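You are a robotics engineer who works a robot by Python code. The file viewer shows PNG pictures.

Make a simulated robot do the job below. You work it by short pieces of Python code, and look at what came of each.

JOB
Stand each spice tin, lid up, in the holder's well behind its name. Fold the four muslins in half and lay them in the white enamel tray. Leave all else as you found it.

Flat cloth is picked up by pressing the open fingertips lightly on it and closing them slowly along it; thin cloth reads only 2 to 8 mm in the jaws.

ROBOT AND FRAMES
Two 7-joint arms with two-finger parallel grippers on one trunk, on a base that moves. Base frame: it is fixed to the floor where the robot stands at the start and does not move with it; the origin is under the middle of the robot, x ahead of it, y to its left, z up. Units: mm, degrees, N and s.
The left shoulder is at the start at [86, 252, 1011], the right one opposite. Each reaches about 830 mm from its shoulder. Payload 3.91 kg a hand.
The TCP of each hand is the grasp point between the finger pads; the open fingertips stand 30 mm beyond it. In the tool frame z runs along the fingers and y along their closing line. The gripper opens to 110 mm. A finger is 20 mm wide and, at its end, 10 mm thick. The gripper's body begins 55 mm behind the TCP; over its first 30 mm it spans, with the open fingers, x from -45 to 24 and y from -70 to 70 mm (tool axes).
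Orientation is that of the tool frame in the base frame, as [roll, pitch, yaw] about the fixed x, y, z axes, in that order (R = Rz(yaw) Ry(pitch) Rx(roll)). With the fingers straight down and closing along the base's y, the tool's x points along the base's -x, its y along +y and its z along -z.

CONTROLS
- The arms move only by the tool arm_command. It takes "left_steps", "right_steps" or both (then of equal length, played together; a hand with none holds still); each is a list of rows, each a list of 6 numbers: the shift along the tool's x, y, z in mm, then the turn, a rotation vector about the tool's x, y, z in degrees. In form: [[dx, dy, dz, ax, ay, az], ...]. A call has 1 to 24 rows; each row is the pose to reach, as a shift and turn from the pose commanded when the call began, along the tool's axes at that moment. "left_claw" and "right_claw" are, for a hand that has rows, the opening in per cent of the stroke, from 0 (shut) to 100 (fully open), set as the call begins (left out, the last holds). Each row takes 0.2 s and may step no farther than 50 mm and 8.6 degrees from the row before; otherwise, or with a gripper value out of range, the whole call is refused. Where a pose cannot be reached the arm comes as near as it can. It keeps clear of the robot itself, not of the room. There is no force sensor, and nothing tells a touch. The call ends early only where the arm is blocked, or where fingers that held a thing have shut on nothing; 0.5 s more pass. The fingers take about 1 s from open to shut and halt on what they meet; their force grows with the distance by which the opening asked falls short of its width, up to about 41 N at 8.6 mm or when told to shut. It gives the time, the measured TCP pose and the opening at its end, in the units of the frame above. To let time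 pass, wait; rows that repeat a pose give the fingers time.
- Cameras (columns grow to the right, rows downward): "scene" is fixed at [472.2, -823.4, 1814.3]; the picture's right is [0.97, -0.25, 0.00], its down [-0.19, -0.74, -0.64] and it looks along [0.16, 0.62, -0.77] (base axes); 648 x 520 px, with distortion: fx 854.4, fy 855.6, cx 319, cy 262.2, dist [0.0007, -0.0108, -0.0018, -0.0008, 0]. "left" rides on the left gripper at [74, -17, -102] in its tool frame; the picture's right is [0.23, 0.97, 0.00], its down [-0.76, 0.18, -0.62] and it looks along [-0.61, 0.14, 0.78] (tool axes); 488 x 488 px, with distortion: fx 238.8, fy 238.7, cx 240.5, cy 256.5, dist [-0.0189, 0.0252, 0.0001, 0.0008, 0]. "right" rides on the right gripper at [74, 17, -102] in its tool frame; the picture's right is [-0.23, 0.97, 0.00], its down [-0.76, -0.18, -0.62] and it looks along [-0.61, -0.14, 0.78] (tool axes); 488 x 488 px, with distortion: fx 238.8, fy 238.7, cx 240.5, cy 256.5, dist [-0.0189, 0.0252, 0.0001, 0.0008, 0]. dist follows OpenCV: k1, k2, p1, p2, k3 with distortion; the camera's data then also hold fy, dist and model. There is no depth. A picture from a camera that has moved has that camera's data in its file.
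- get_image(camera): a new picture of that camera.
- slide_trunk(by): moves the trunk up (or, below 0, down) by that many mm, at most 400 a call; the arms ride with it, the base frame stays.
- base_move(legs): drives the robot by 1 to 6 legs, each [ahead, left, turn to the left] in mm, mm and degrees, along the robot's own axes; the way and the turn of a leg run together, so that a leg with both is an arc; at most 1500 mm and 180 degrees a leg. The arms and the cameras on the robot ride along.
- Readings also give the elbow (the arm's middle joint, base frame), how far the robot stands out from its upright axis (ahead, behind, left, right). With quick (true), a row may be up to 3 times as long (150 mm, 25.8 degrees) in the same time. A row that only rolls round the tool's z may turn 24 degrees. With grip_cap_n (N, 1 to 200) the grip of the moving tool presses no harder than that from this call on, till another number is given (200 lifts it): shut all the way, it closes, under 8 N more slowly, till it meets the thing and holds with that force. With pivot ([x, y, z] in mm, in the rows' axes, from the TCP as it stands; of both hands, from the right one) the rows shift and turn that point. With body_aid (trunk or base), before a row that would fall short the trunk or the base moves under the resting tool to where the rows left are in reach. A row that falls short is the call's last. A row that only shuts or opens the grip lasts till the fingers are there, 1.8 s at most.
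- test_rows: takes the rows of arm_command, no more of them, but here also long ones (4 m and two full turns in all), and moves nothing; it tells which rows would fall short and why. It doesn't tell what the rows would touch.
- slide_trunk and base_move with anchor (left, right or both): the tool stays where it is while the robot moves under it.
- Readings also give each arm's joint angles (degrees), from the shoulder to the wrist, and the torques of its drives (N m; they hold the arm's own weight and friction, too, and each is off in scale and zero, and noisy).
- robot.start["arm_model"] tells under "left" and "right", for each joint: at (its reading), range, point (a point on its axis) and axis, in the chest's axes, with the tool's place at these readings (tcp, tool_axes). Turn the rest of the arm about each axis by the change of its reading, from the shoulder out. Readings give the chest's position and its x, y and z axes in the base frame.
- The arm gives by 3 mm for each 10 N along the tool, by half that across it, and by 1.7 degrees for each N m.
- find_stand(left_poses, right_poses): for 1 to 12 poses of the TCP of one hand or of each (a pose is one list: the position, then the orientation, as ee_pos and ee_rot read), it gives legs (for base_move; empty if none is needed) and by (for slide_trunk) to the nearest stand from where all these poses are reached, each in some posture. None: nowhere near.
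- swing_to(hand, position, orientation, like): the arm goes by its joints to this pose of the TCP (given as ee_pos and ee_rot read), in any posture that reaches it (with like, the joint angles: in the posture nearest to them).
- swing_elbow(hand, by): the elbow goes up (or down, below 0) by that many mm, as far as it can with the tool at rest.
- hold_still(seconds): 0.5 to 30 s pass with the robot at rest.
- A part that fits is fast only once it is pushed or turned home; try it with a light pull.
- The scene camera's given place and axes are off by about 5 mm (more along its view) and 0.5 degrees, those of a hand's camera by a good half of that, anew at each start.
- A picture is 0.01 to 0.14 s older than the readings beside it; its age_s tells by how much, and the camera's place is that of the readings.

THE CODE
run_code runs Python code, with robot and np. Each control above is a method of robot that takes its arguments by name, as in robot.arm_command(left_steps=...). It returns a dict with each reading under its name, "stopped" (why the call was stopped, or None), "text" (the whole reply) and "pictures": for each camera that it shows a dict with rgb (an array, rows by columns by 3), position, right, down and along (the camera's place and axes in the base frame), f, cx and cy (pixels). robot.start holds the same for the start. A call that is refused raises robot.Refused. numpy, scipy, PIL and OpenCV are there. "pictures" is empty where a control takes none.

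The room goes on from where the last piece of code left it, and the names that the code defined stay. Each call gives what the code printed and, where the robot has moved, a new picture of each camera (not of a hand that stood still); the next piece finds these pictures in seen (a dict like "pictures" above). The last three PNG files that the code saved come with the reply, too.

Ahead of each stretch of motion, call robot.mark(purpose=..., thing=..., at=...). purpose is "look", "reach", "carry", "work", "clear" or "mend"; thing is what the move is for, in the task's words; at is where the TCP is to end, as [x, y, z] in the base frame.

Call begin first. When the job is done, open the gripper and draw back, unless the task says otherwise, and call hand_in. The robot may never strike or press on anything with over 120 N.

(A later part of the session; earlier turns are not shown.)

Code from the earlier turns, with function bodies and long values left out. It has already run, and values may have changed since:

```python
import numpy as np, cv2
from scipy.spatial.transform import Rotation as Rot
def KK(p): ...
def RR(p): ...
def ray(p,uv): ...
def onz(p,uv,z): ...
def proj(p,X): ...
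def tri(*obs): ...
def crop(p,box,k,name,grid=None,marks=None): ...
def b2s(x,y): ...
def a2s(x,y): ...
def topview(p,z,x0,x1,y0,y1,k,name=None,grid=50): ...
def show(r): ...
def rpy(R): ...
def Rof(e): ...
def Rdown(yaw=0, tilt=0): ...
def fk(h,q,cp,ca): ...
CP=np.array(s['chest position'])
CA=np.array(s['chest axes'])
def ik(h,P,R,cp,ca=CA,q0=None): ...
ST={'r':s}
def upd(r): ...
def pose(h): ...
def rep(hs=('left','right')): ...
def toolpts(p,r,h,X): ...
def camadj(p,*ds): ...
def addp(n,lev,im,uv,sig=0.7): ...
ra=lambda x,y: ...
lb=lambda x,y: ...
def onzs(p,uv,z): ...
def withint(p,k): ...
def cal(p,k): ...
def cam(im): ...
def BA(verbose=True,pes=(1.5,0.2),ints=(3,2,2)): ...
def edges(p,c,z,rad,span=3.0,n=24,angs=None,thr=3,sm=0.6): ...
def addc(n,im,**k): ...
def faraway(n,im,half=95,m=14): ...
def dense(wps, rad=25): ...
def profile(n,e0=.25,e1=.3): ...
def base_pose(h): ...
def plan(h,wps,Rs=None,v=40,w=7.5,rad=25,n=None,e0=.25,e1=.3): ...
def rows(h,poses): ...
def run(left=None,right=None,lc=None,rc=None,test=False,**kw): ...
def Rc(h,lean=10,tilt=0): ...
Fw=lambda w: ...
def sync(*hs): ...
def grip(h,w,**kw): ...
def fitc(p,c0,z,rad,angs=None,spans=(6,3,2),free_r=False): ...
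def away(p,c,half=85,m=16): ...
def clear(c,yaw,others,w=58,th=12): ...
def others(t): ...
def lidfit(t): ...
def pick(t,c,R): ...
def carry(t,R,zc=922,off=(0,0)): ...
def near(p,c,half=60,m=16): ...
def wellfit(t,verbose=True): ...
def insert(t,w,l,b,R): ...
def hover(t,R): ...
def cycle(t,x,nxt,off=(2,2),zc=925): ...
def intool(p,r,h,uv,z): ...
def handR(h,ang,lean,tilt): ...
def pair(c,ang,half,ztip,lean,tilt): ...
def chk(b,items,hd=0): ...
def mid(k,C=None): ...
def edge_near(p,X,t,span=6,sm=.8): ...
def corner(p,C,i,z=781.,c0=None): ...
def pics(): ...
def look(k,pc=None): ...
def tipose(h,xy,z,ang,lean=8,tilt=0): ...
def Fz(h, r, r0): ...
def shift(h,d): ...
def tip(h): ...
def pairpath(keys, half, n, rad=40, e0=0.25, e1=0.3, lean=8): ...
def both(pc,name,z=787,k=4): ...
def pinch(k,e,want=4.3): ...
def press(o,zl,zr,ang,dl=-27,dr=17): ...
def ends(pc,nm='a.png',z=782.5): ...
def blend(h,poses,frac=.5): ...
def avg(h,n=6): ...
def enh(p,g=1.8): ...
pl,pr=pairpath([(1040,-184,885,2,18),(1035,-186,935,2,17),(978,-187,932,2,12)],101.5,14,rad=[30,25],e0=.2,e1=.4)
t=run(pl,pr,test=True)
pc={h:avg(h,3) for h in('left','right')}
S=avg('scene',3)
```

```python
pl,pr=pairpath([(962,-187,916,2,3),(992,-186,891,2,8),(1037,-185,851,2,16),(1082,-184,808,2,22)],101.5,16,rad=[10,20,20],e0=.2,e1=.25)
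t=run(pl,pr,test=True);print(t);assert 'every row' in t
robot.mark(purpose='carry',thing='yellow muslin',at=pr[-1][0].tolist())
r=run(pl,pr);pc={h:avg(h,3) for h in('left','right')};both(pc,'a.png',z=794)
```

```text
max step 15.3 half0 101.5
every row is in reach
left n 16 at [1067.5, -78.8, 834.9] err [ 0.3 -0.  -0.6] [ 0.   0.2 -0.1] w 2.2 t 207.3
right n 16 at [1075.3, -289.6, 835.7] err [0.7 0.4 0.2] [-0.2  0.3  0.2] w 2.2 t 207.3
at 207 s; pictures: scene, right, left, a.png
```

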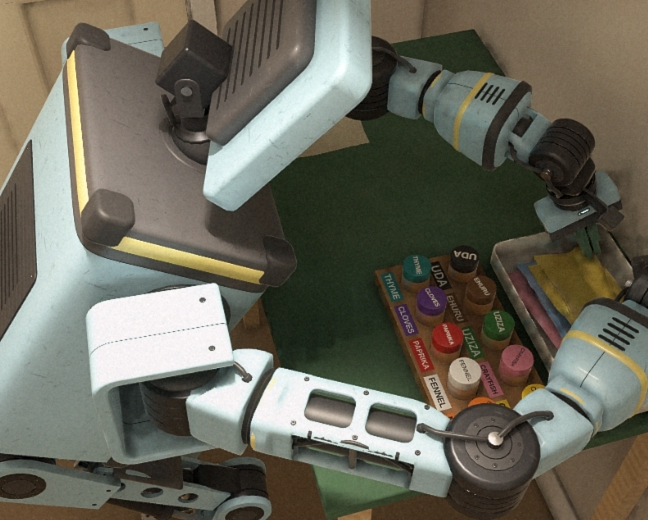

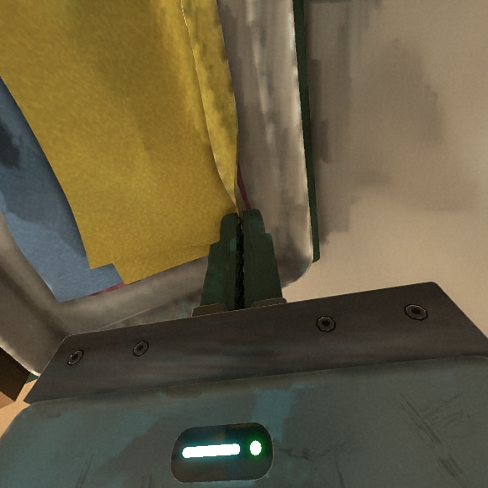

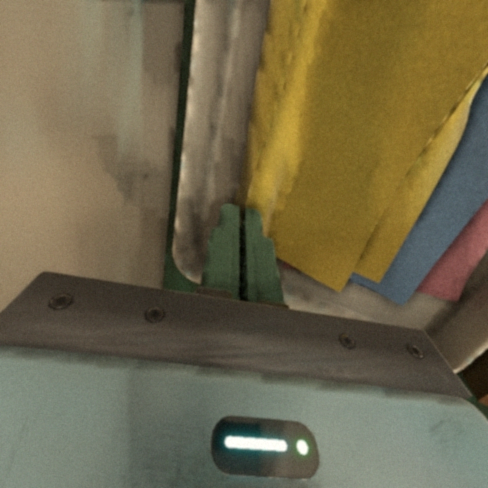

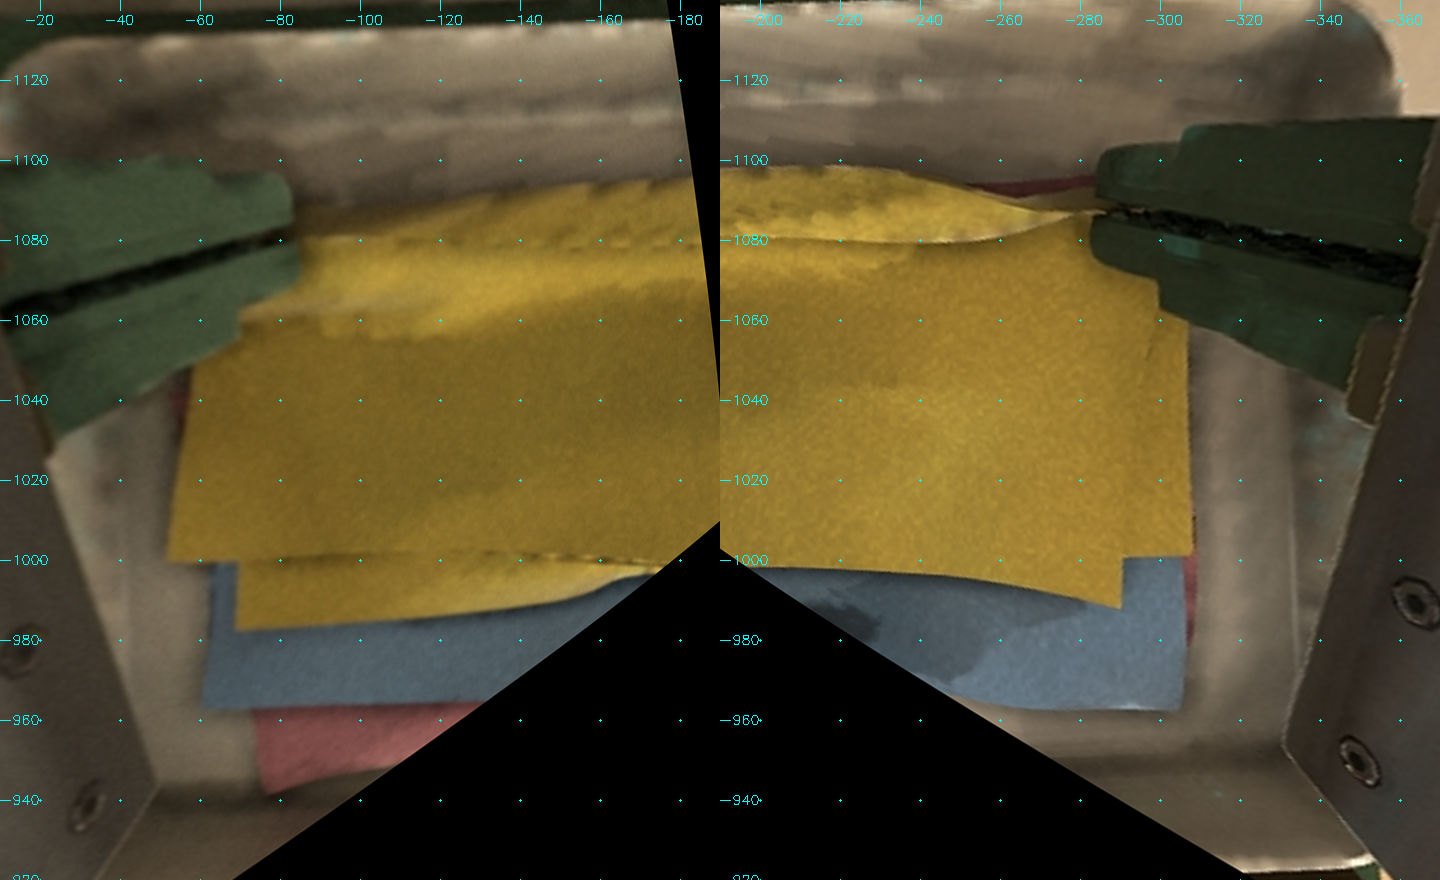

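```python
tl=tipose('left',(693,498),780,1,2);tr=tipose('right',(698,294),780,1,7)
for b in((330,120),(330,150),(345,130),(310,130),(290,130),(300,160)):
    o_=[]
    for h,T in(('left',tl),('right',tr)):
        q,e=ik(h,*T,CP+[b[0],b[1],0],CA,q0=[135,40,-95,90,-80,85,-30]);el=fk(h,q,CP+[b[0],b[1],0],CA)[2][3];o_.append((np.round(q).astype(int).tolist(),e,np.round(el).tolist()))
    print(b,*o_)
rep()
```

```text
(330, 120) ([132, 88, -99, 134, -90, 87, -44], 0.0, [456.0, 704.0, 1011.0]) ([129, -11, -96, 92, -87, 76, 12], 0.0, [735.0, -37.0, 1032.0])
(330, 150) ([132, 84, -99, 136, -90, 86, -37], 0.0, [481.0, 730.0, 1014.0]) ([129, -6, -96, 98, -88, 77, 13], 0.0, [743.0, -36.0, 1032.0])
(345, 130) ([131, 89, -99, 137, -90, 87, -41], 0.0, [466.0, 714.0, 1010.0]) ([130, -10, -96, 96, -88, 76, 15], 0.0, [753.0, -35.0, 1033.0])
(310, 130) ([132, 84, -99, 131, -90, 86, -42], 0.0, [462.0, 710.0, 1014.0]) ([129, -9, -96, 91, -87, 77, 9], 0.0, [719.0, -39.0, 1031.0])
(290, 130) ([132, 81, -100, 127, -89, 86, -43], 0.0, [458.0, 706.0, 1016.0]) ([129, -9, -96, 87, -86, 77, 5], 0.0, [699.0, -40.0, 1030.0])
(300, 160) ([132, 78, -100, 131, -90, 85, -36], 0.0, [483.0, 732.0, 1018.0]) ([129, -4, -96, 95, -87, 77, 8], 0.0, [715.0, -39.0, 1031.0])
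left [1067.5, -78.8, 834.9] [-158.0, -7.4, -91.1] w 2.2 q [125.7, -3.4, -93.0, 46.4, -99.9, 68.6, -37.5]
right [1075.3, -289.6, 835.7] [158.1, -7.2, 95.2] w 2.2 q [122.6, 35.3, -86.5, 68.9, -97.1, 68.8, -59.4]
t 207.3 base [359.3, -39.8, -0.0] chest [428.5, -43.4, 1026.4]
at 207 s; pictures: none, as the robot has not moved
```

```python
B=np.array([-34.,183.]);c=np.array([695.5,396.])-B
pl,pr=pairpath([(1092,-184,818,2,22),(1075,-175,885,2,18),(960,60,890,1.5,6),(c[0]+20,c[1]-10,880,1,0),(c[0],c[1],835,1,0)],102,24,rad=[8,30,80,25],e0=.2,e1=.2)
def relean(h,poses,l1,i0):
    out=[];n=len(poses);sg=1 if h=='left' else -1
    for i,(p,R) in enumerate(poses):
        f=np.clip((i-i0)/(n-1-i0),0,1);T=p+30*R[:,2];R2=Rot.from_euler('x',sg*(8-l1)*f,degrees=True).as_matrix()@R;out.append((T-30*R2[:,2],R2))
    return out
pl,pr=relean('left',pl,2,12),relean('right',pr,6,12);print(pl[-1][1][:,2],pr[-1][1][:,2])
t=run(pl,pr,test=True);print(t);assert 'every row' in t
robot.mark(purpose='clear',thing='yellow muslin',at=[1070,-280,912])
grip('both',14,grip_cap_n=200)
robot.mark(purpose='reach',thing='beige muslin',at=[698,290,812])
r=run(pl,pr);print(r['stands out'])
S=avg('scene',3);crop(enh(S,1.2),(480,210,648,440),6,'a.png',20)
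```

```text
max step 31.2 half0 101.5
[ 0. -0. -1.] [-0.   0.1 -1. ]
every row is in reach
grip 14.2 14.2 t 207.9
left n 24 at [726.6, 316.0, 864.7] err [-1.  -0.  -0.3] [-0.2 -0.2 -0.2] w 14.2 t 213.3
right n 24 at [731.4, 107.6, 864.7] err [ 0.  -0.3 -0.1] [ 0.1 -0.   0. ] w 14.2 t 213.3
[470.0, 320.0, 650.0, 310.0]
at 213 s; pictures: scene, right, left, a.png
```

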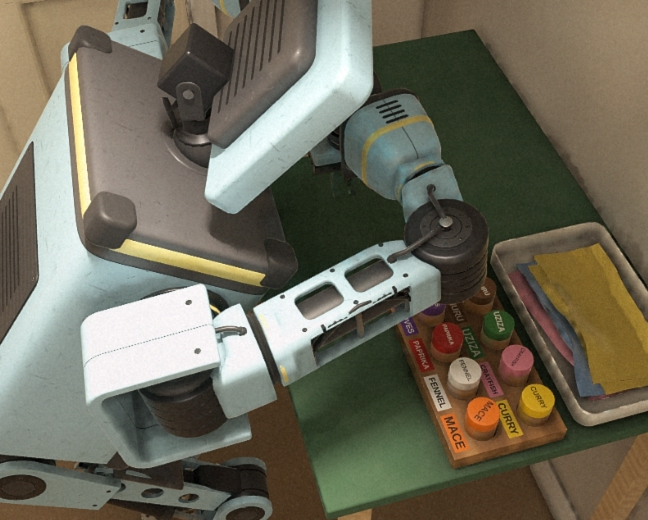

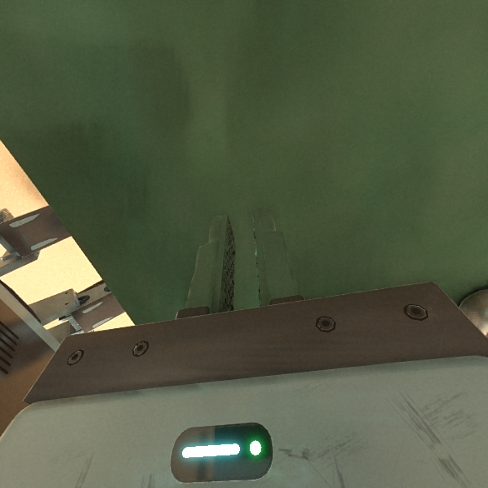

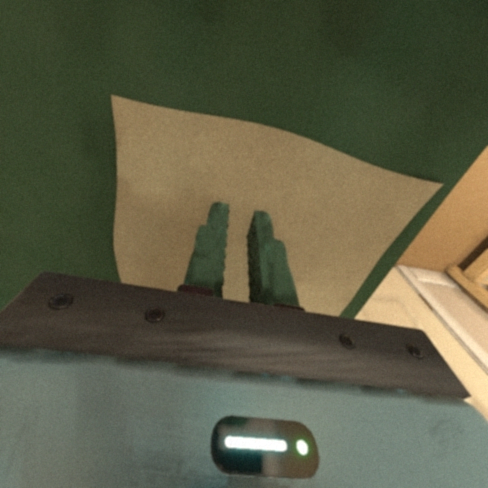

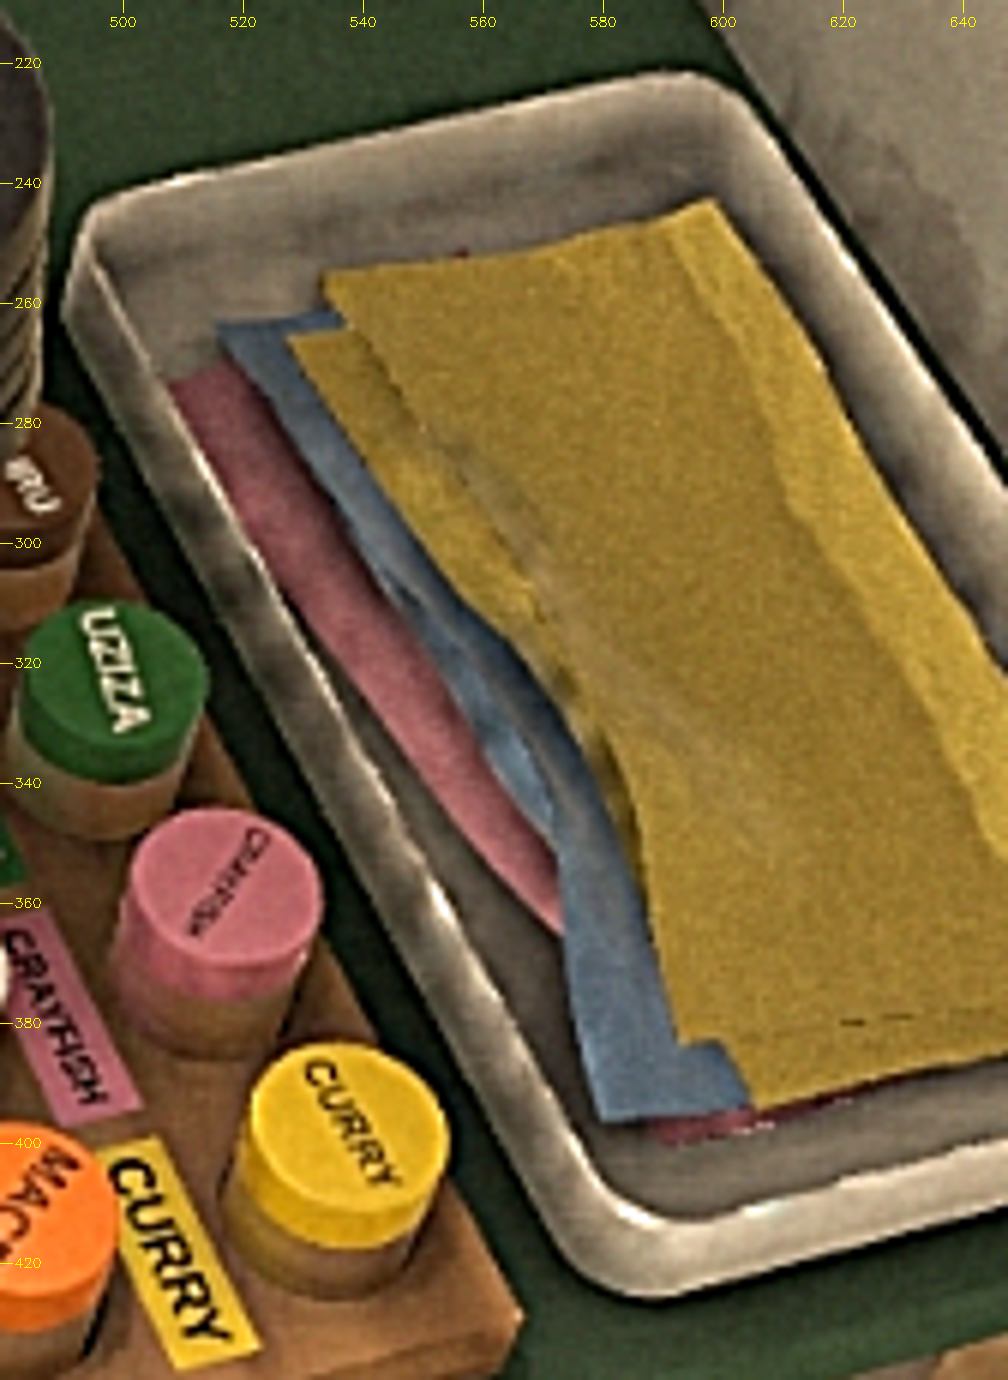

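```python
r=upd(robot.base_move(legs=[[14,81,18]]));sync('left','right');rep();print(r['stands out'],r['left_elbow'])
pl=plan('left',[tipose('left',(693,498),822,1,2)[0]],handR('left',1,2,0),n=5)
pr=plan('right',[tipose('right',(698,294),822,1,5)[0]],handR('right',1,5,0),n=5)
t=run(pl,pr,test=True);print(t);assert 'every row' in t
r=run(pl,pr,lc=52,rc=52);print(r['left_elbow'])
pc={h:avg(h,2) for h in('left','right')};ends(pc)
```

```text
left [600.2, 491.7, 864.7] [-179.7, -2.2, -71.4] w 14.2 q [129.6, 84.4, -85.4, 134.0, -82.2, 94.3, -39.3]
right [668.7, 295.1, 865.0] [-180.0, -6.1, 108.8] w 14.2 q [132.7, -8.0, -89.1, 94.3, -83.8, 83.3, 11.5]
t 215.0 base [358.9, 34.7, 18.0] chest [427.0, 58.4, 1022.3]
[470.0, 320.0, 650.0, 310.0] [322.8, 633.9, 1018.2]
every row is in reach
left n 5 at [693.2, 498.9, 851.6] err [ 0.2 -0.1 -0.4] [-0.2 -0.   0.2] w 52.1 t 216.4
right n 5 at [698.0, 291.1, 851.4] err [-0.  -0.3 -0.5] [ 0.   0.  -0.2] w 52.1 t 216.4
[414.1, 633.9, 1015.0]
left [693.2 497.7 821.6]
right [698.  293.7 821.5]
at 216 s; pictures: scene, right, left, a.png
```

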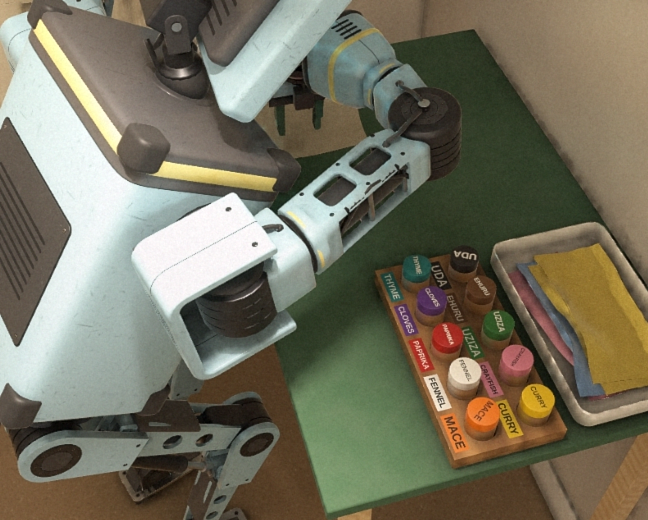

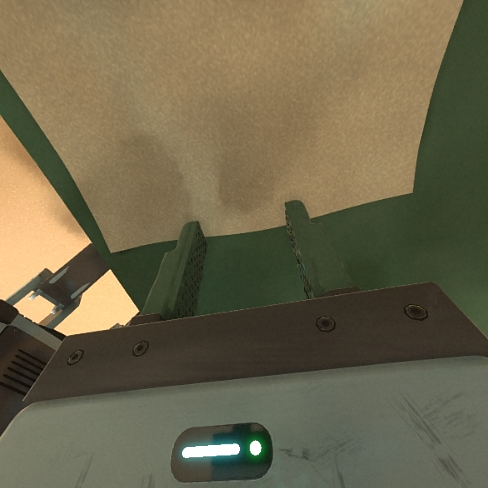

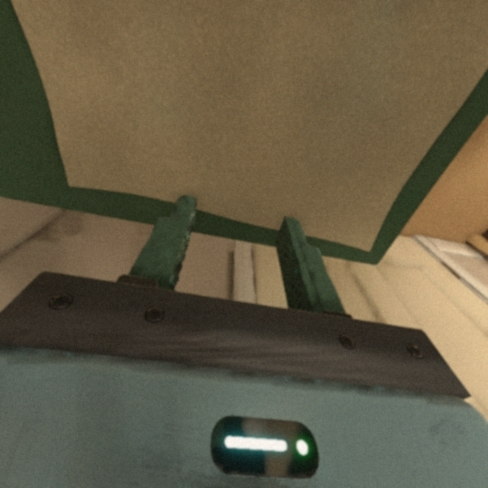

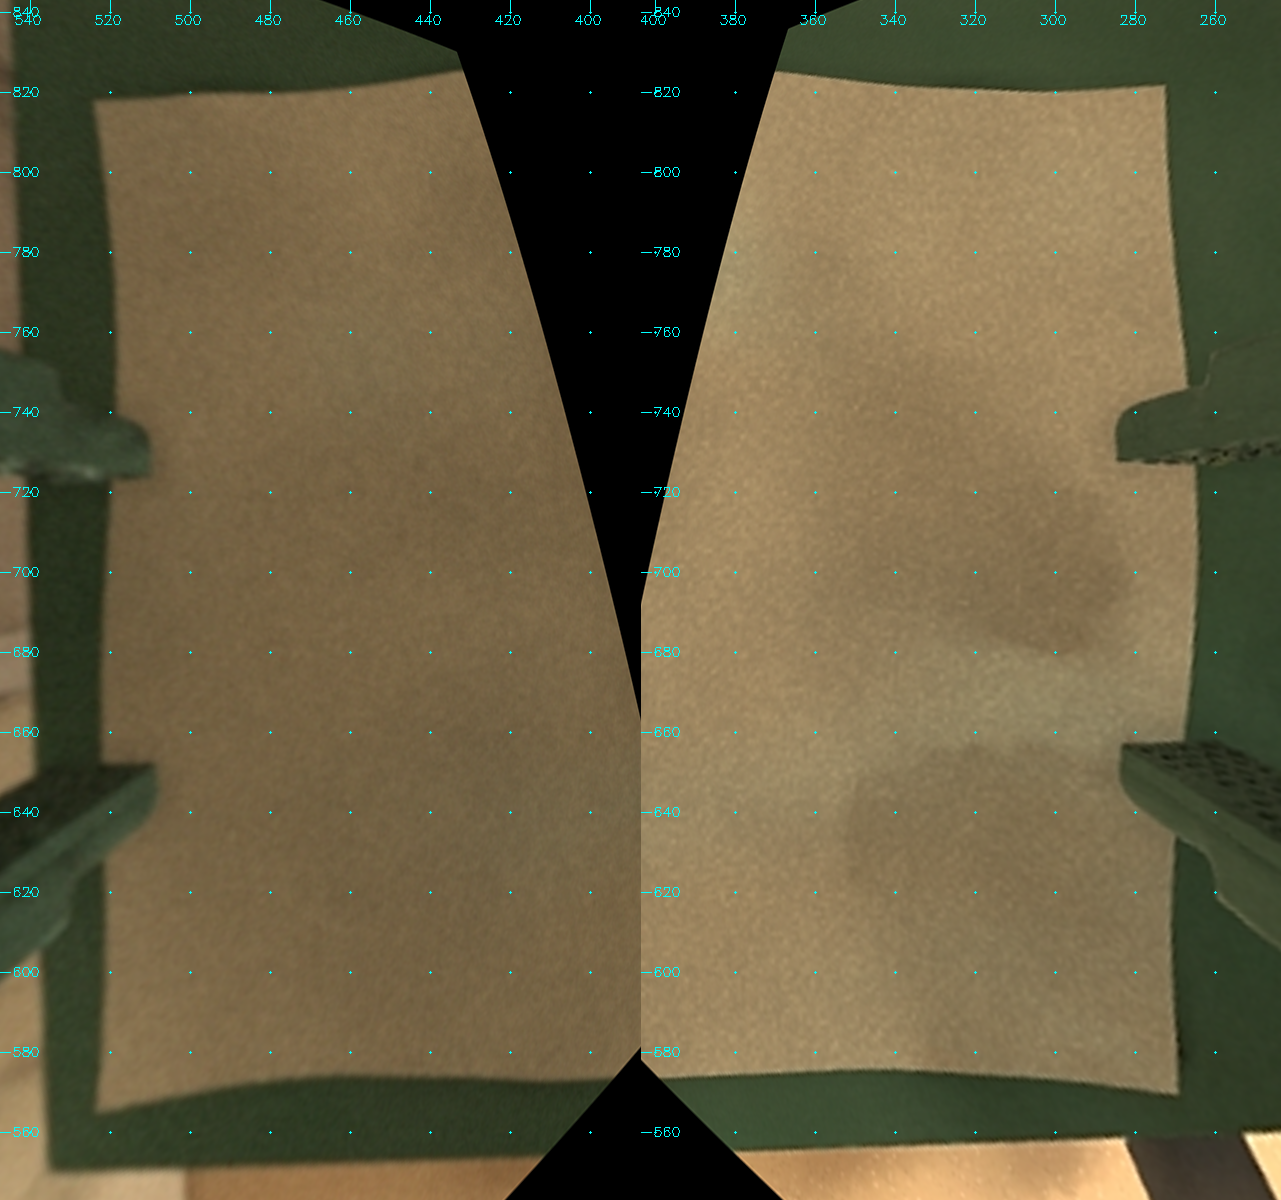

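```python
def pinch(k,e,want=4.3):
    robot.mark(purpose='work',thing=k+' muslin',at=base_pose('right')[0].tolist())
    r=run(shift('left',[0,0,e[0]-want])*8,shift('right',[0,0,e[1]-want])*8,lc=0,rc=0,grip_cap_n=25)
    pc=pics();ends(pc);return pc
sync('left','right');r0=ST['r']
pl=plan('left',[tipose('left',(694.5,496),775.7,1,2)[0]],handR('left',1,2,0),n=5,e0=.2,e1=.7)
pr=plan('right',[tipose('right',(698,289),776.8,1,5)[0]],handR('right',1,5,0),n=5,e0=.2,e1=.7)
t=run(pl,pr,test=True);print(t);assert 'every row' in t
r=run(pl,pr);print(Fz('left',r,r0),Fz('right',r,r0))
e=[r[h+'_ee_pos'][2]-base_pose(h)[0][2] for h in('left','right')];print(e)
if min(e)>2.5 and max(e)<6.5: pc=pinch('beige',e)
```

```text
every row is in reach
left n 5 at [693.8, 497.2, 810.0] err [-0.7  0.2  4.3] [ 0.5 -0.1 -0.2] w 52.0 t 217.6
right n 5 at [697.5, 286.8, 811.0] err [-0.5  0.4  4.3] [ 0.2  0.  -0.1] w 52.1 t 217.6
[-1.5  1.1 12.9] [ 2.5 -2.7 11.7]
[np.float64(4.318275189427027), np.float64(4.314159057247707)]
left n 8 at [694.8, 496.8, 809.9] err [ 0.3 -0.2  4.2] [ 0.3 -0.2 -0.2] w 2.2 t 221.8
right n 8 at [697.0, 286.1, 811.2] err [-1.  -0.3  4.5] [0.4 0.1 0.1] w 2.2 t 221.8
left [694.9 495.9 779.9]
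right [696.9 288.9 781.3]
at 222 s; pictures: scene, right, left, a.png
```

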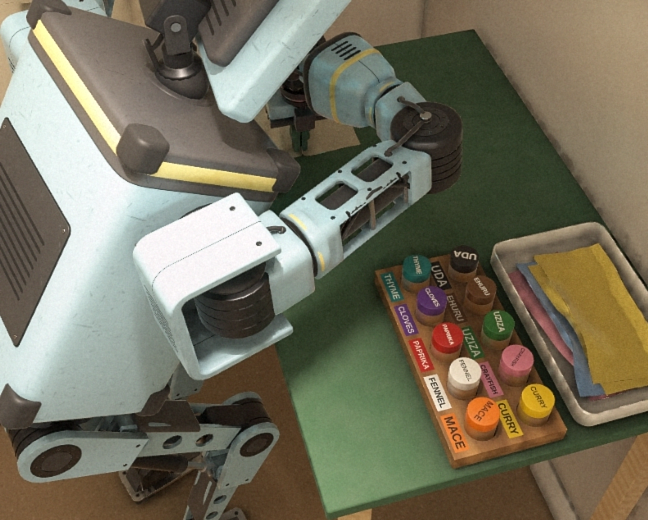

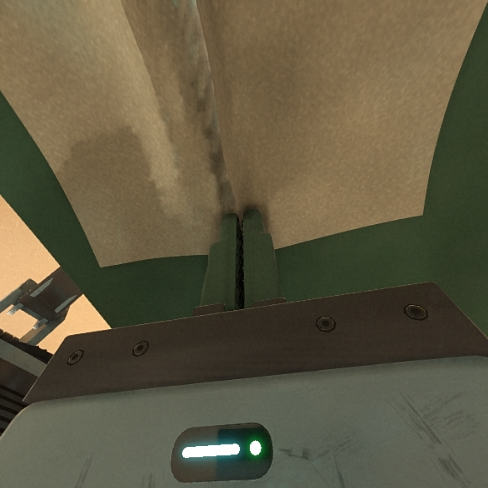

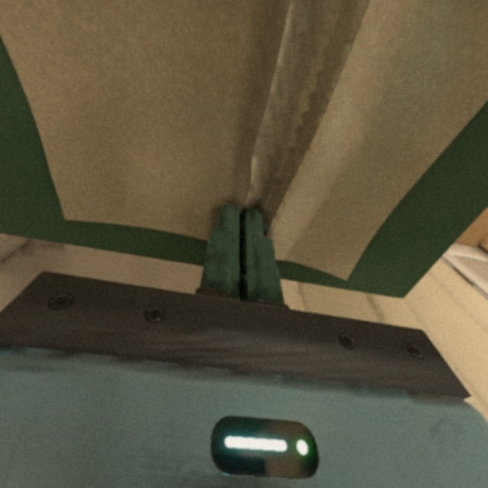

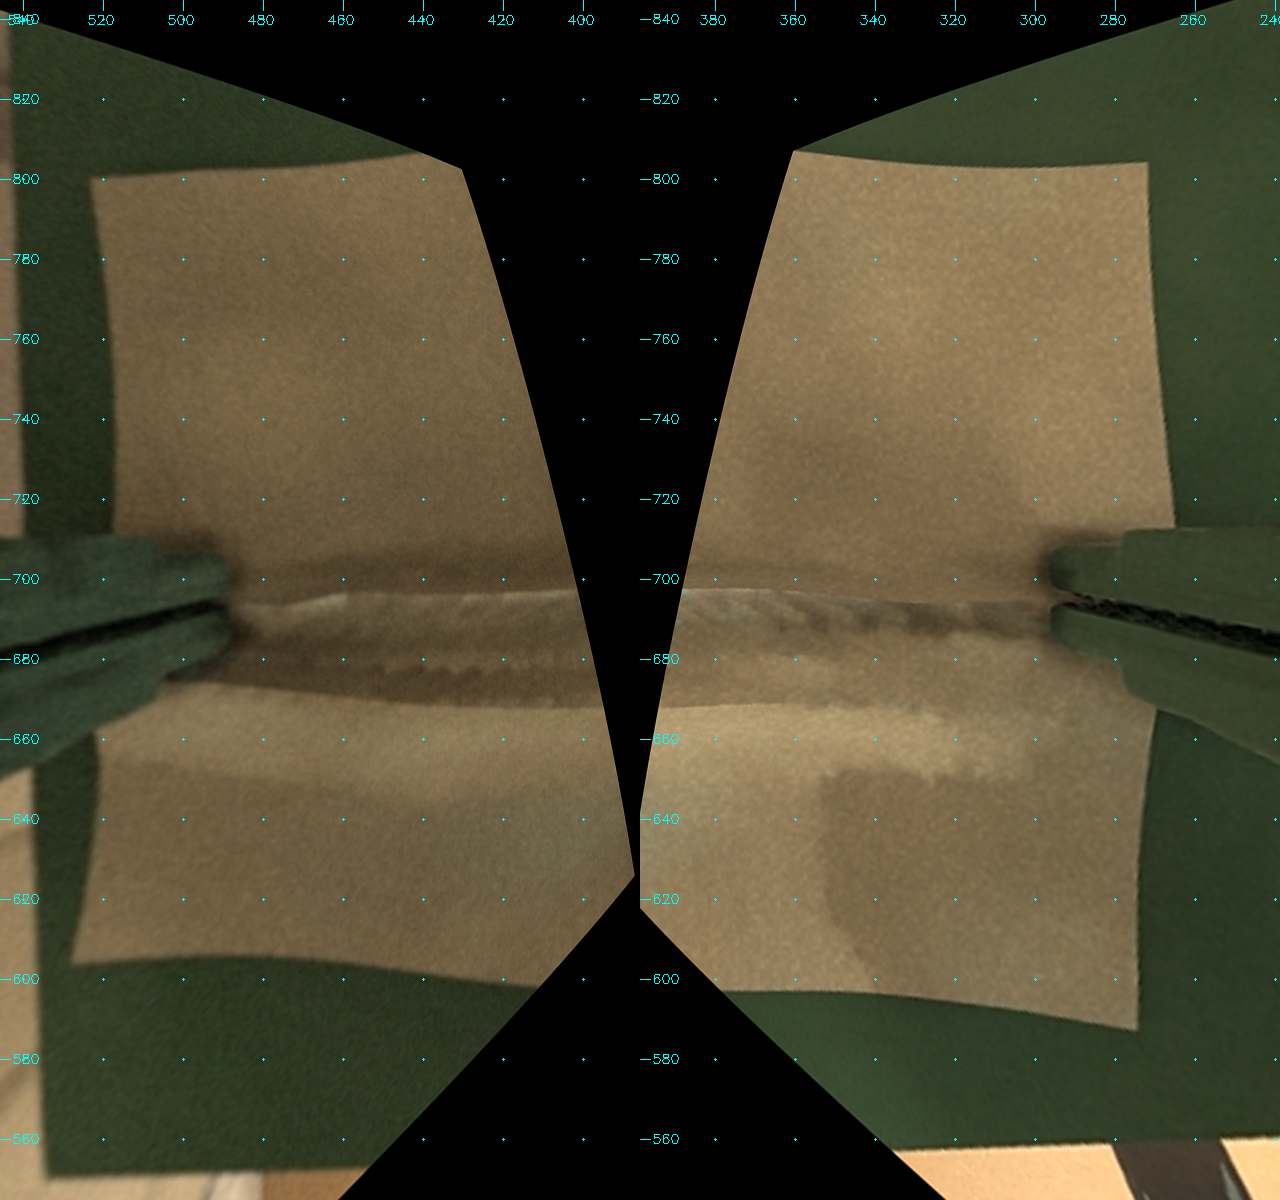

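```python
pl,pr=pairpath([(700,392,890,1.5,2),(725,385,957,5,6),(770,375,960,9,9)],103.2,12,rad=[30,25],e0=.3,e1=.25)
pl,pr=blend('left',pl),blend('right',pr)
t=run(pl,pr,test=True);print(t);assert 'every row' in t
robot.mark(purpose='carry',thing='beige muslin',at=[985,-295,842])
r=run(pl,pr)
assert min(r['left_width'],r['right_width'])>1.2
r=upd(robot.base_move(legs=[[-14,-81,-18]]));sync('left','right');rep()
S=avg('scene',3);print(tip('left'),tip('right'));q=proj(S,[tip('left'),tip('right')]);print(q)
crop(enh(S,1.5),(360,20,540,260),5,'a.png',20)
```

```text
max step 25.4 half0 103.5
every row is in reach
left n 12 at [748.4, 479.6, 989.8] err [-0.2 -0.7  0.5] [ 0.3  0.1 -0.1] w 2.0 t 224.8
right n 12 at [782.6, 268.8, 990.2] err [0.4 0.6 0.9] [-0.1 -0.   0.1] w 2.0 t 224.8
left [865.2, 254.7, 989.8] [-171.0, -7.6, -100.4] w 2.0 q [138.8, 60.3, -78.5, 105.9, -76.2, 98.6, -50.8]
right [832.1, 43.8, 989.8] [170.9, -7.8, 82.3] w 2.0 q [142.7, 1.6, -81.5, 87.2, -82.4, 92.5, 5.5]
t 226.9 base [358.4, -42.0, -0.1] chest [428.8, -45.2, 1022.9]
[869.1 250.  960.4] [837.3  47.1 960.5]
[[403.9  63.3]
 [424.6 149.6]]
at 229 s; pictures: scene, right, left, a.png
```

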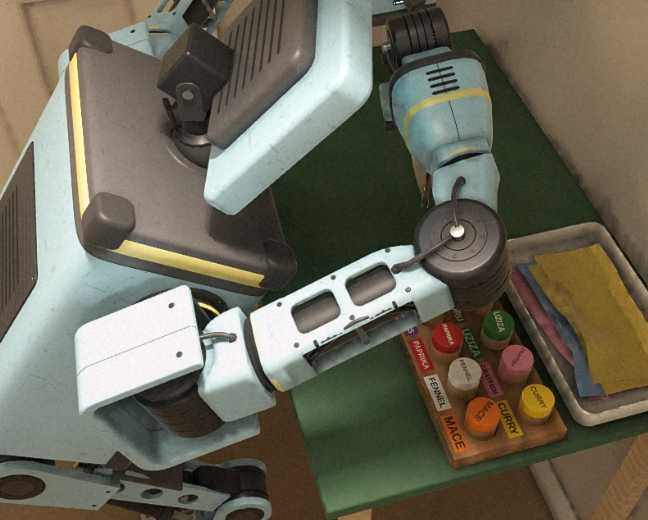

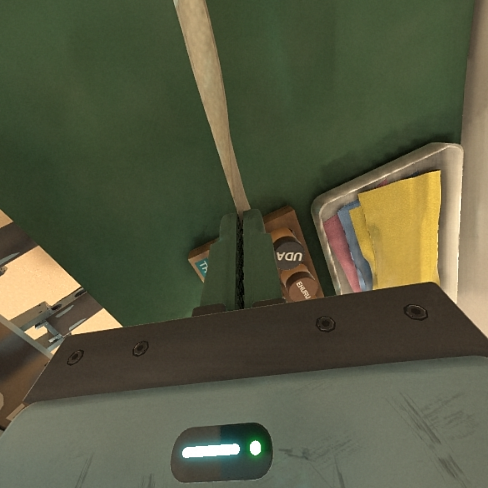

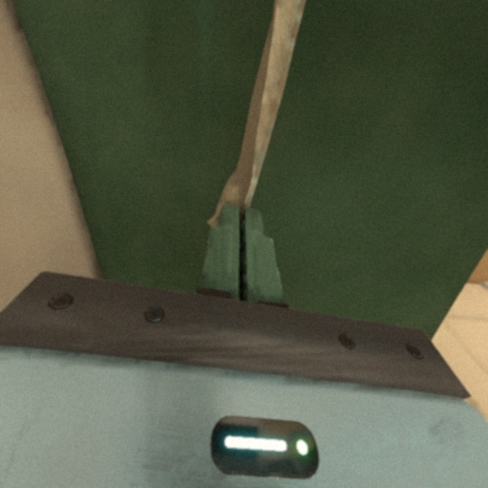

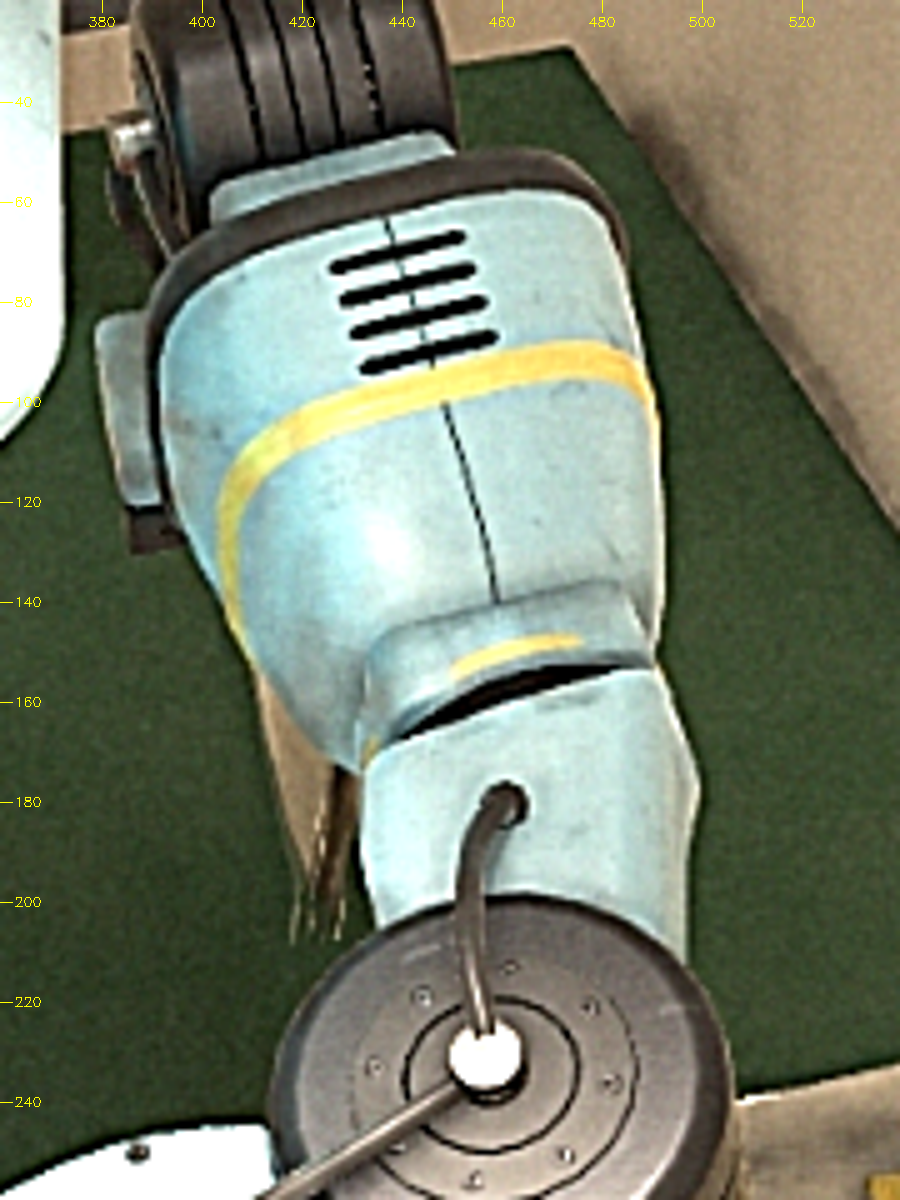

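```python
pl,pr=pairpath([(1030,120,966,0,18),(1092,-185,966,2,27),(1100,-185,940,2,27)],101.7,18,rad=[100,22],e0=.2,e1=.3)
t=run(pl,pr,test=True);print(t);assert 'every row' in t
r=run(pl,pr)
pc={h:avg(h,2) for h in('left','right')};both(pc,'a.png',z=795);S2=avg('scene',2);crop(enh(S2,1.5),(560,150,648,280),9,'c.png',10)
print(tip('left'),proj(S2,[[1101,-58,z] for z in(860,850,840,830,820)]))
```

```text
max step 36.5 half0 102.7
every row is in reach
left n 18 at [1082.8, -80.3, 966.4] err [-0.  -0.6 -0.1] [-0.1 -0.1 -0.3] w 2.0 t 232.7
right n 18 at [1089.8, -291.6, 966.3] err [-0.4 -0.3 -0.2] [-0.   0.  -0.2] w 2.2 t 232.7
[1096.4  -84.1  940. ] [[605.7 215.2]
 [604.1 219.7]
 [602.5 224.1]
 [600.9 228.5]
 [599.3 232.8]]
at 233 s; pictures: scene, right, left, a.png, c.png
```

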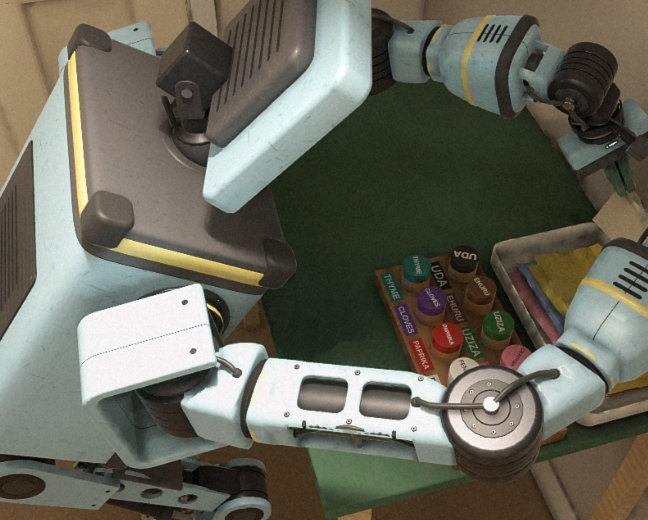

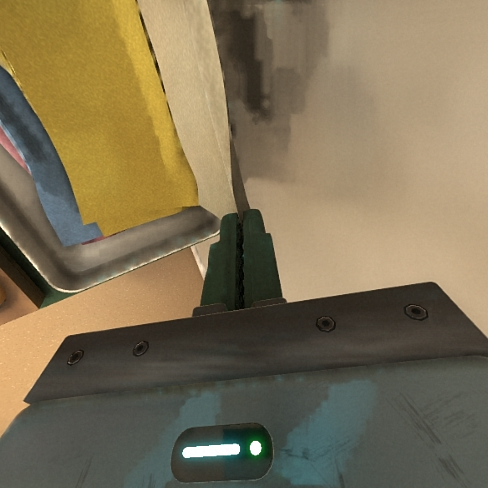

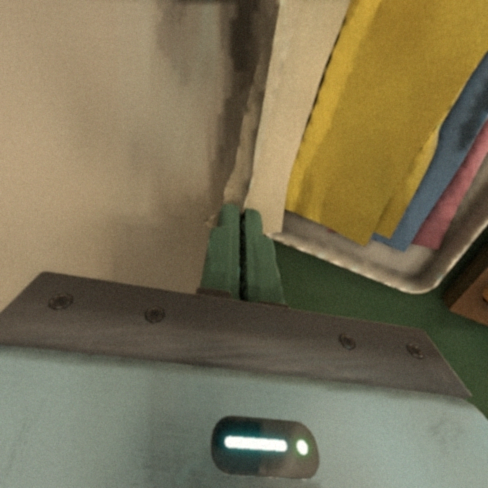

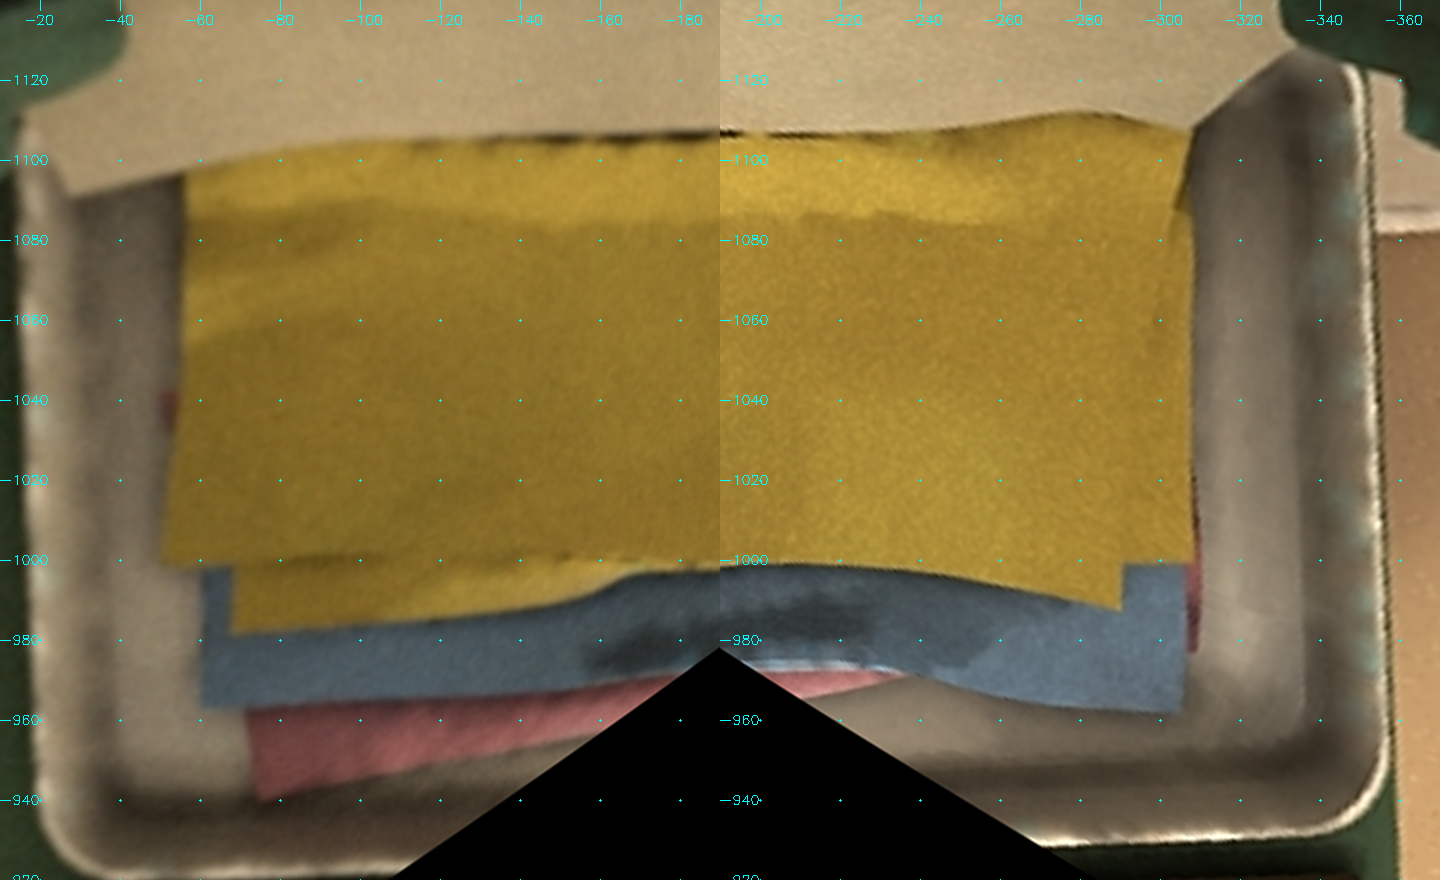

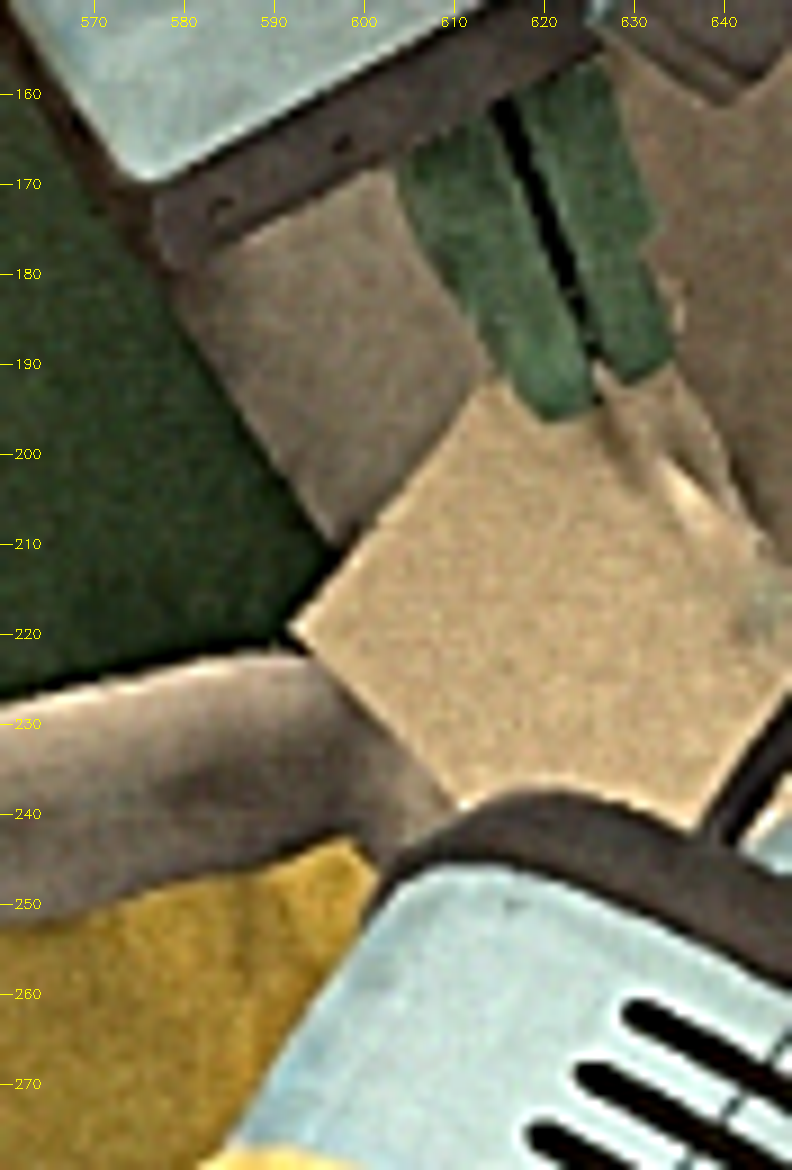

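```python
uv=proj(pc['left'],[1090.5,-28,795])[0];print(uv)
X,e=tri((S2,(591.5,219.5)),(pc['left'],uv));print(X,e,X-tip('left'),np.linalg.norm(X-tip('left')))
X,e=tri((S2,(635,182)),(pc['left'],(208,223)));print(X,e,X-tip('left'))
crop(enh(pc['left'],1.2),(170,120,330,260),8,'a.png',10)
```

```text
[281.4 231.5]
[1083.3  -49.9  847.7] [1.4, 1.4] [-13.2  34.3 -92.3] 99.32192203181428
[1120.5  -68.2  935.6] [1.2, 1.2] [24.1 15.9 -4.4]
at 233 s; pictures: a.png
```

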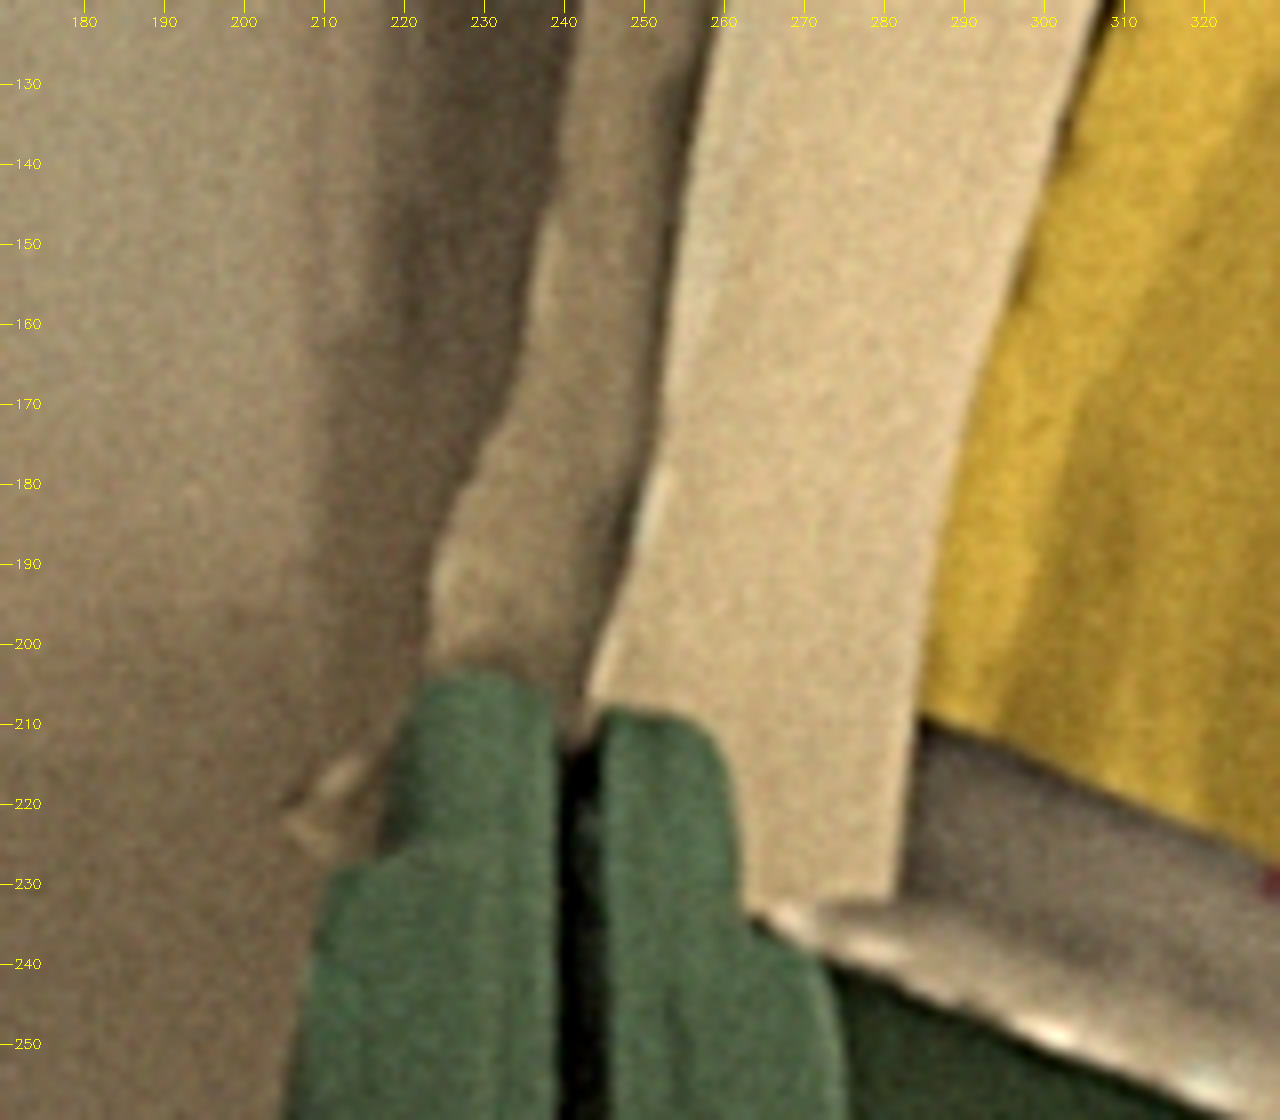

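```python
pl,pr=pairpath([(975,-187,944,2,7),(958,-187,928,2,3)],101.7,8,rad=15,e0=.3,e1=.45)
t=run(pl,pr,test=True);print(t);assert 'every row' in t
robot.mark(purpose='carry',thing='beige muslin',at=[1066,-291,839])
r=run(pl,pr);pc=pics();both(pc,'b.png',z=812,k=3)
pl,pr=pairpath([(986,-187,896,2,8),(1030,-186,854,2,16),(1074,-185,811,2,21)],101.7,14,rad=[20,20],e0=.2,e1=.25)
r=run(pl,pr);pc={h:avg(h,3) for h in('left','right')};both(pc,'a.png',z=797)
```

```text
max step 26.1 half0 101.7
every row is in reach
left n 8 at [952.9, -81.6, 957.7] err [ 0.1 -0.4  0. ] [0.3 0.2 0.1] w 2.0 t 235.3
right n 8 at [959.7, -293.5, 957.5] err [-0.4 -0.6 -0.2] [0.1 0.2 0. ] w 2.0 t 235.3
max step 14.2 half0 101.7
left n 14 at [1059.7, -80.1, 839.3] err [ 0.  -0.5  0.6] [ 0.1 -0.1 -0.1] w 2.0 t 239.0
right n 14 at [1067.1, -291.3, 838.4] err [ 0.  -0.1 -0.3] [ 0. -0.  0.] w 2.0 t 239.0
at 239 s; pictures: scene, right, left, b.png, a.png
```

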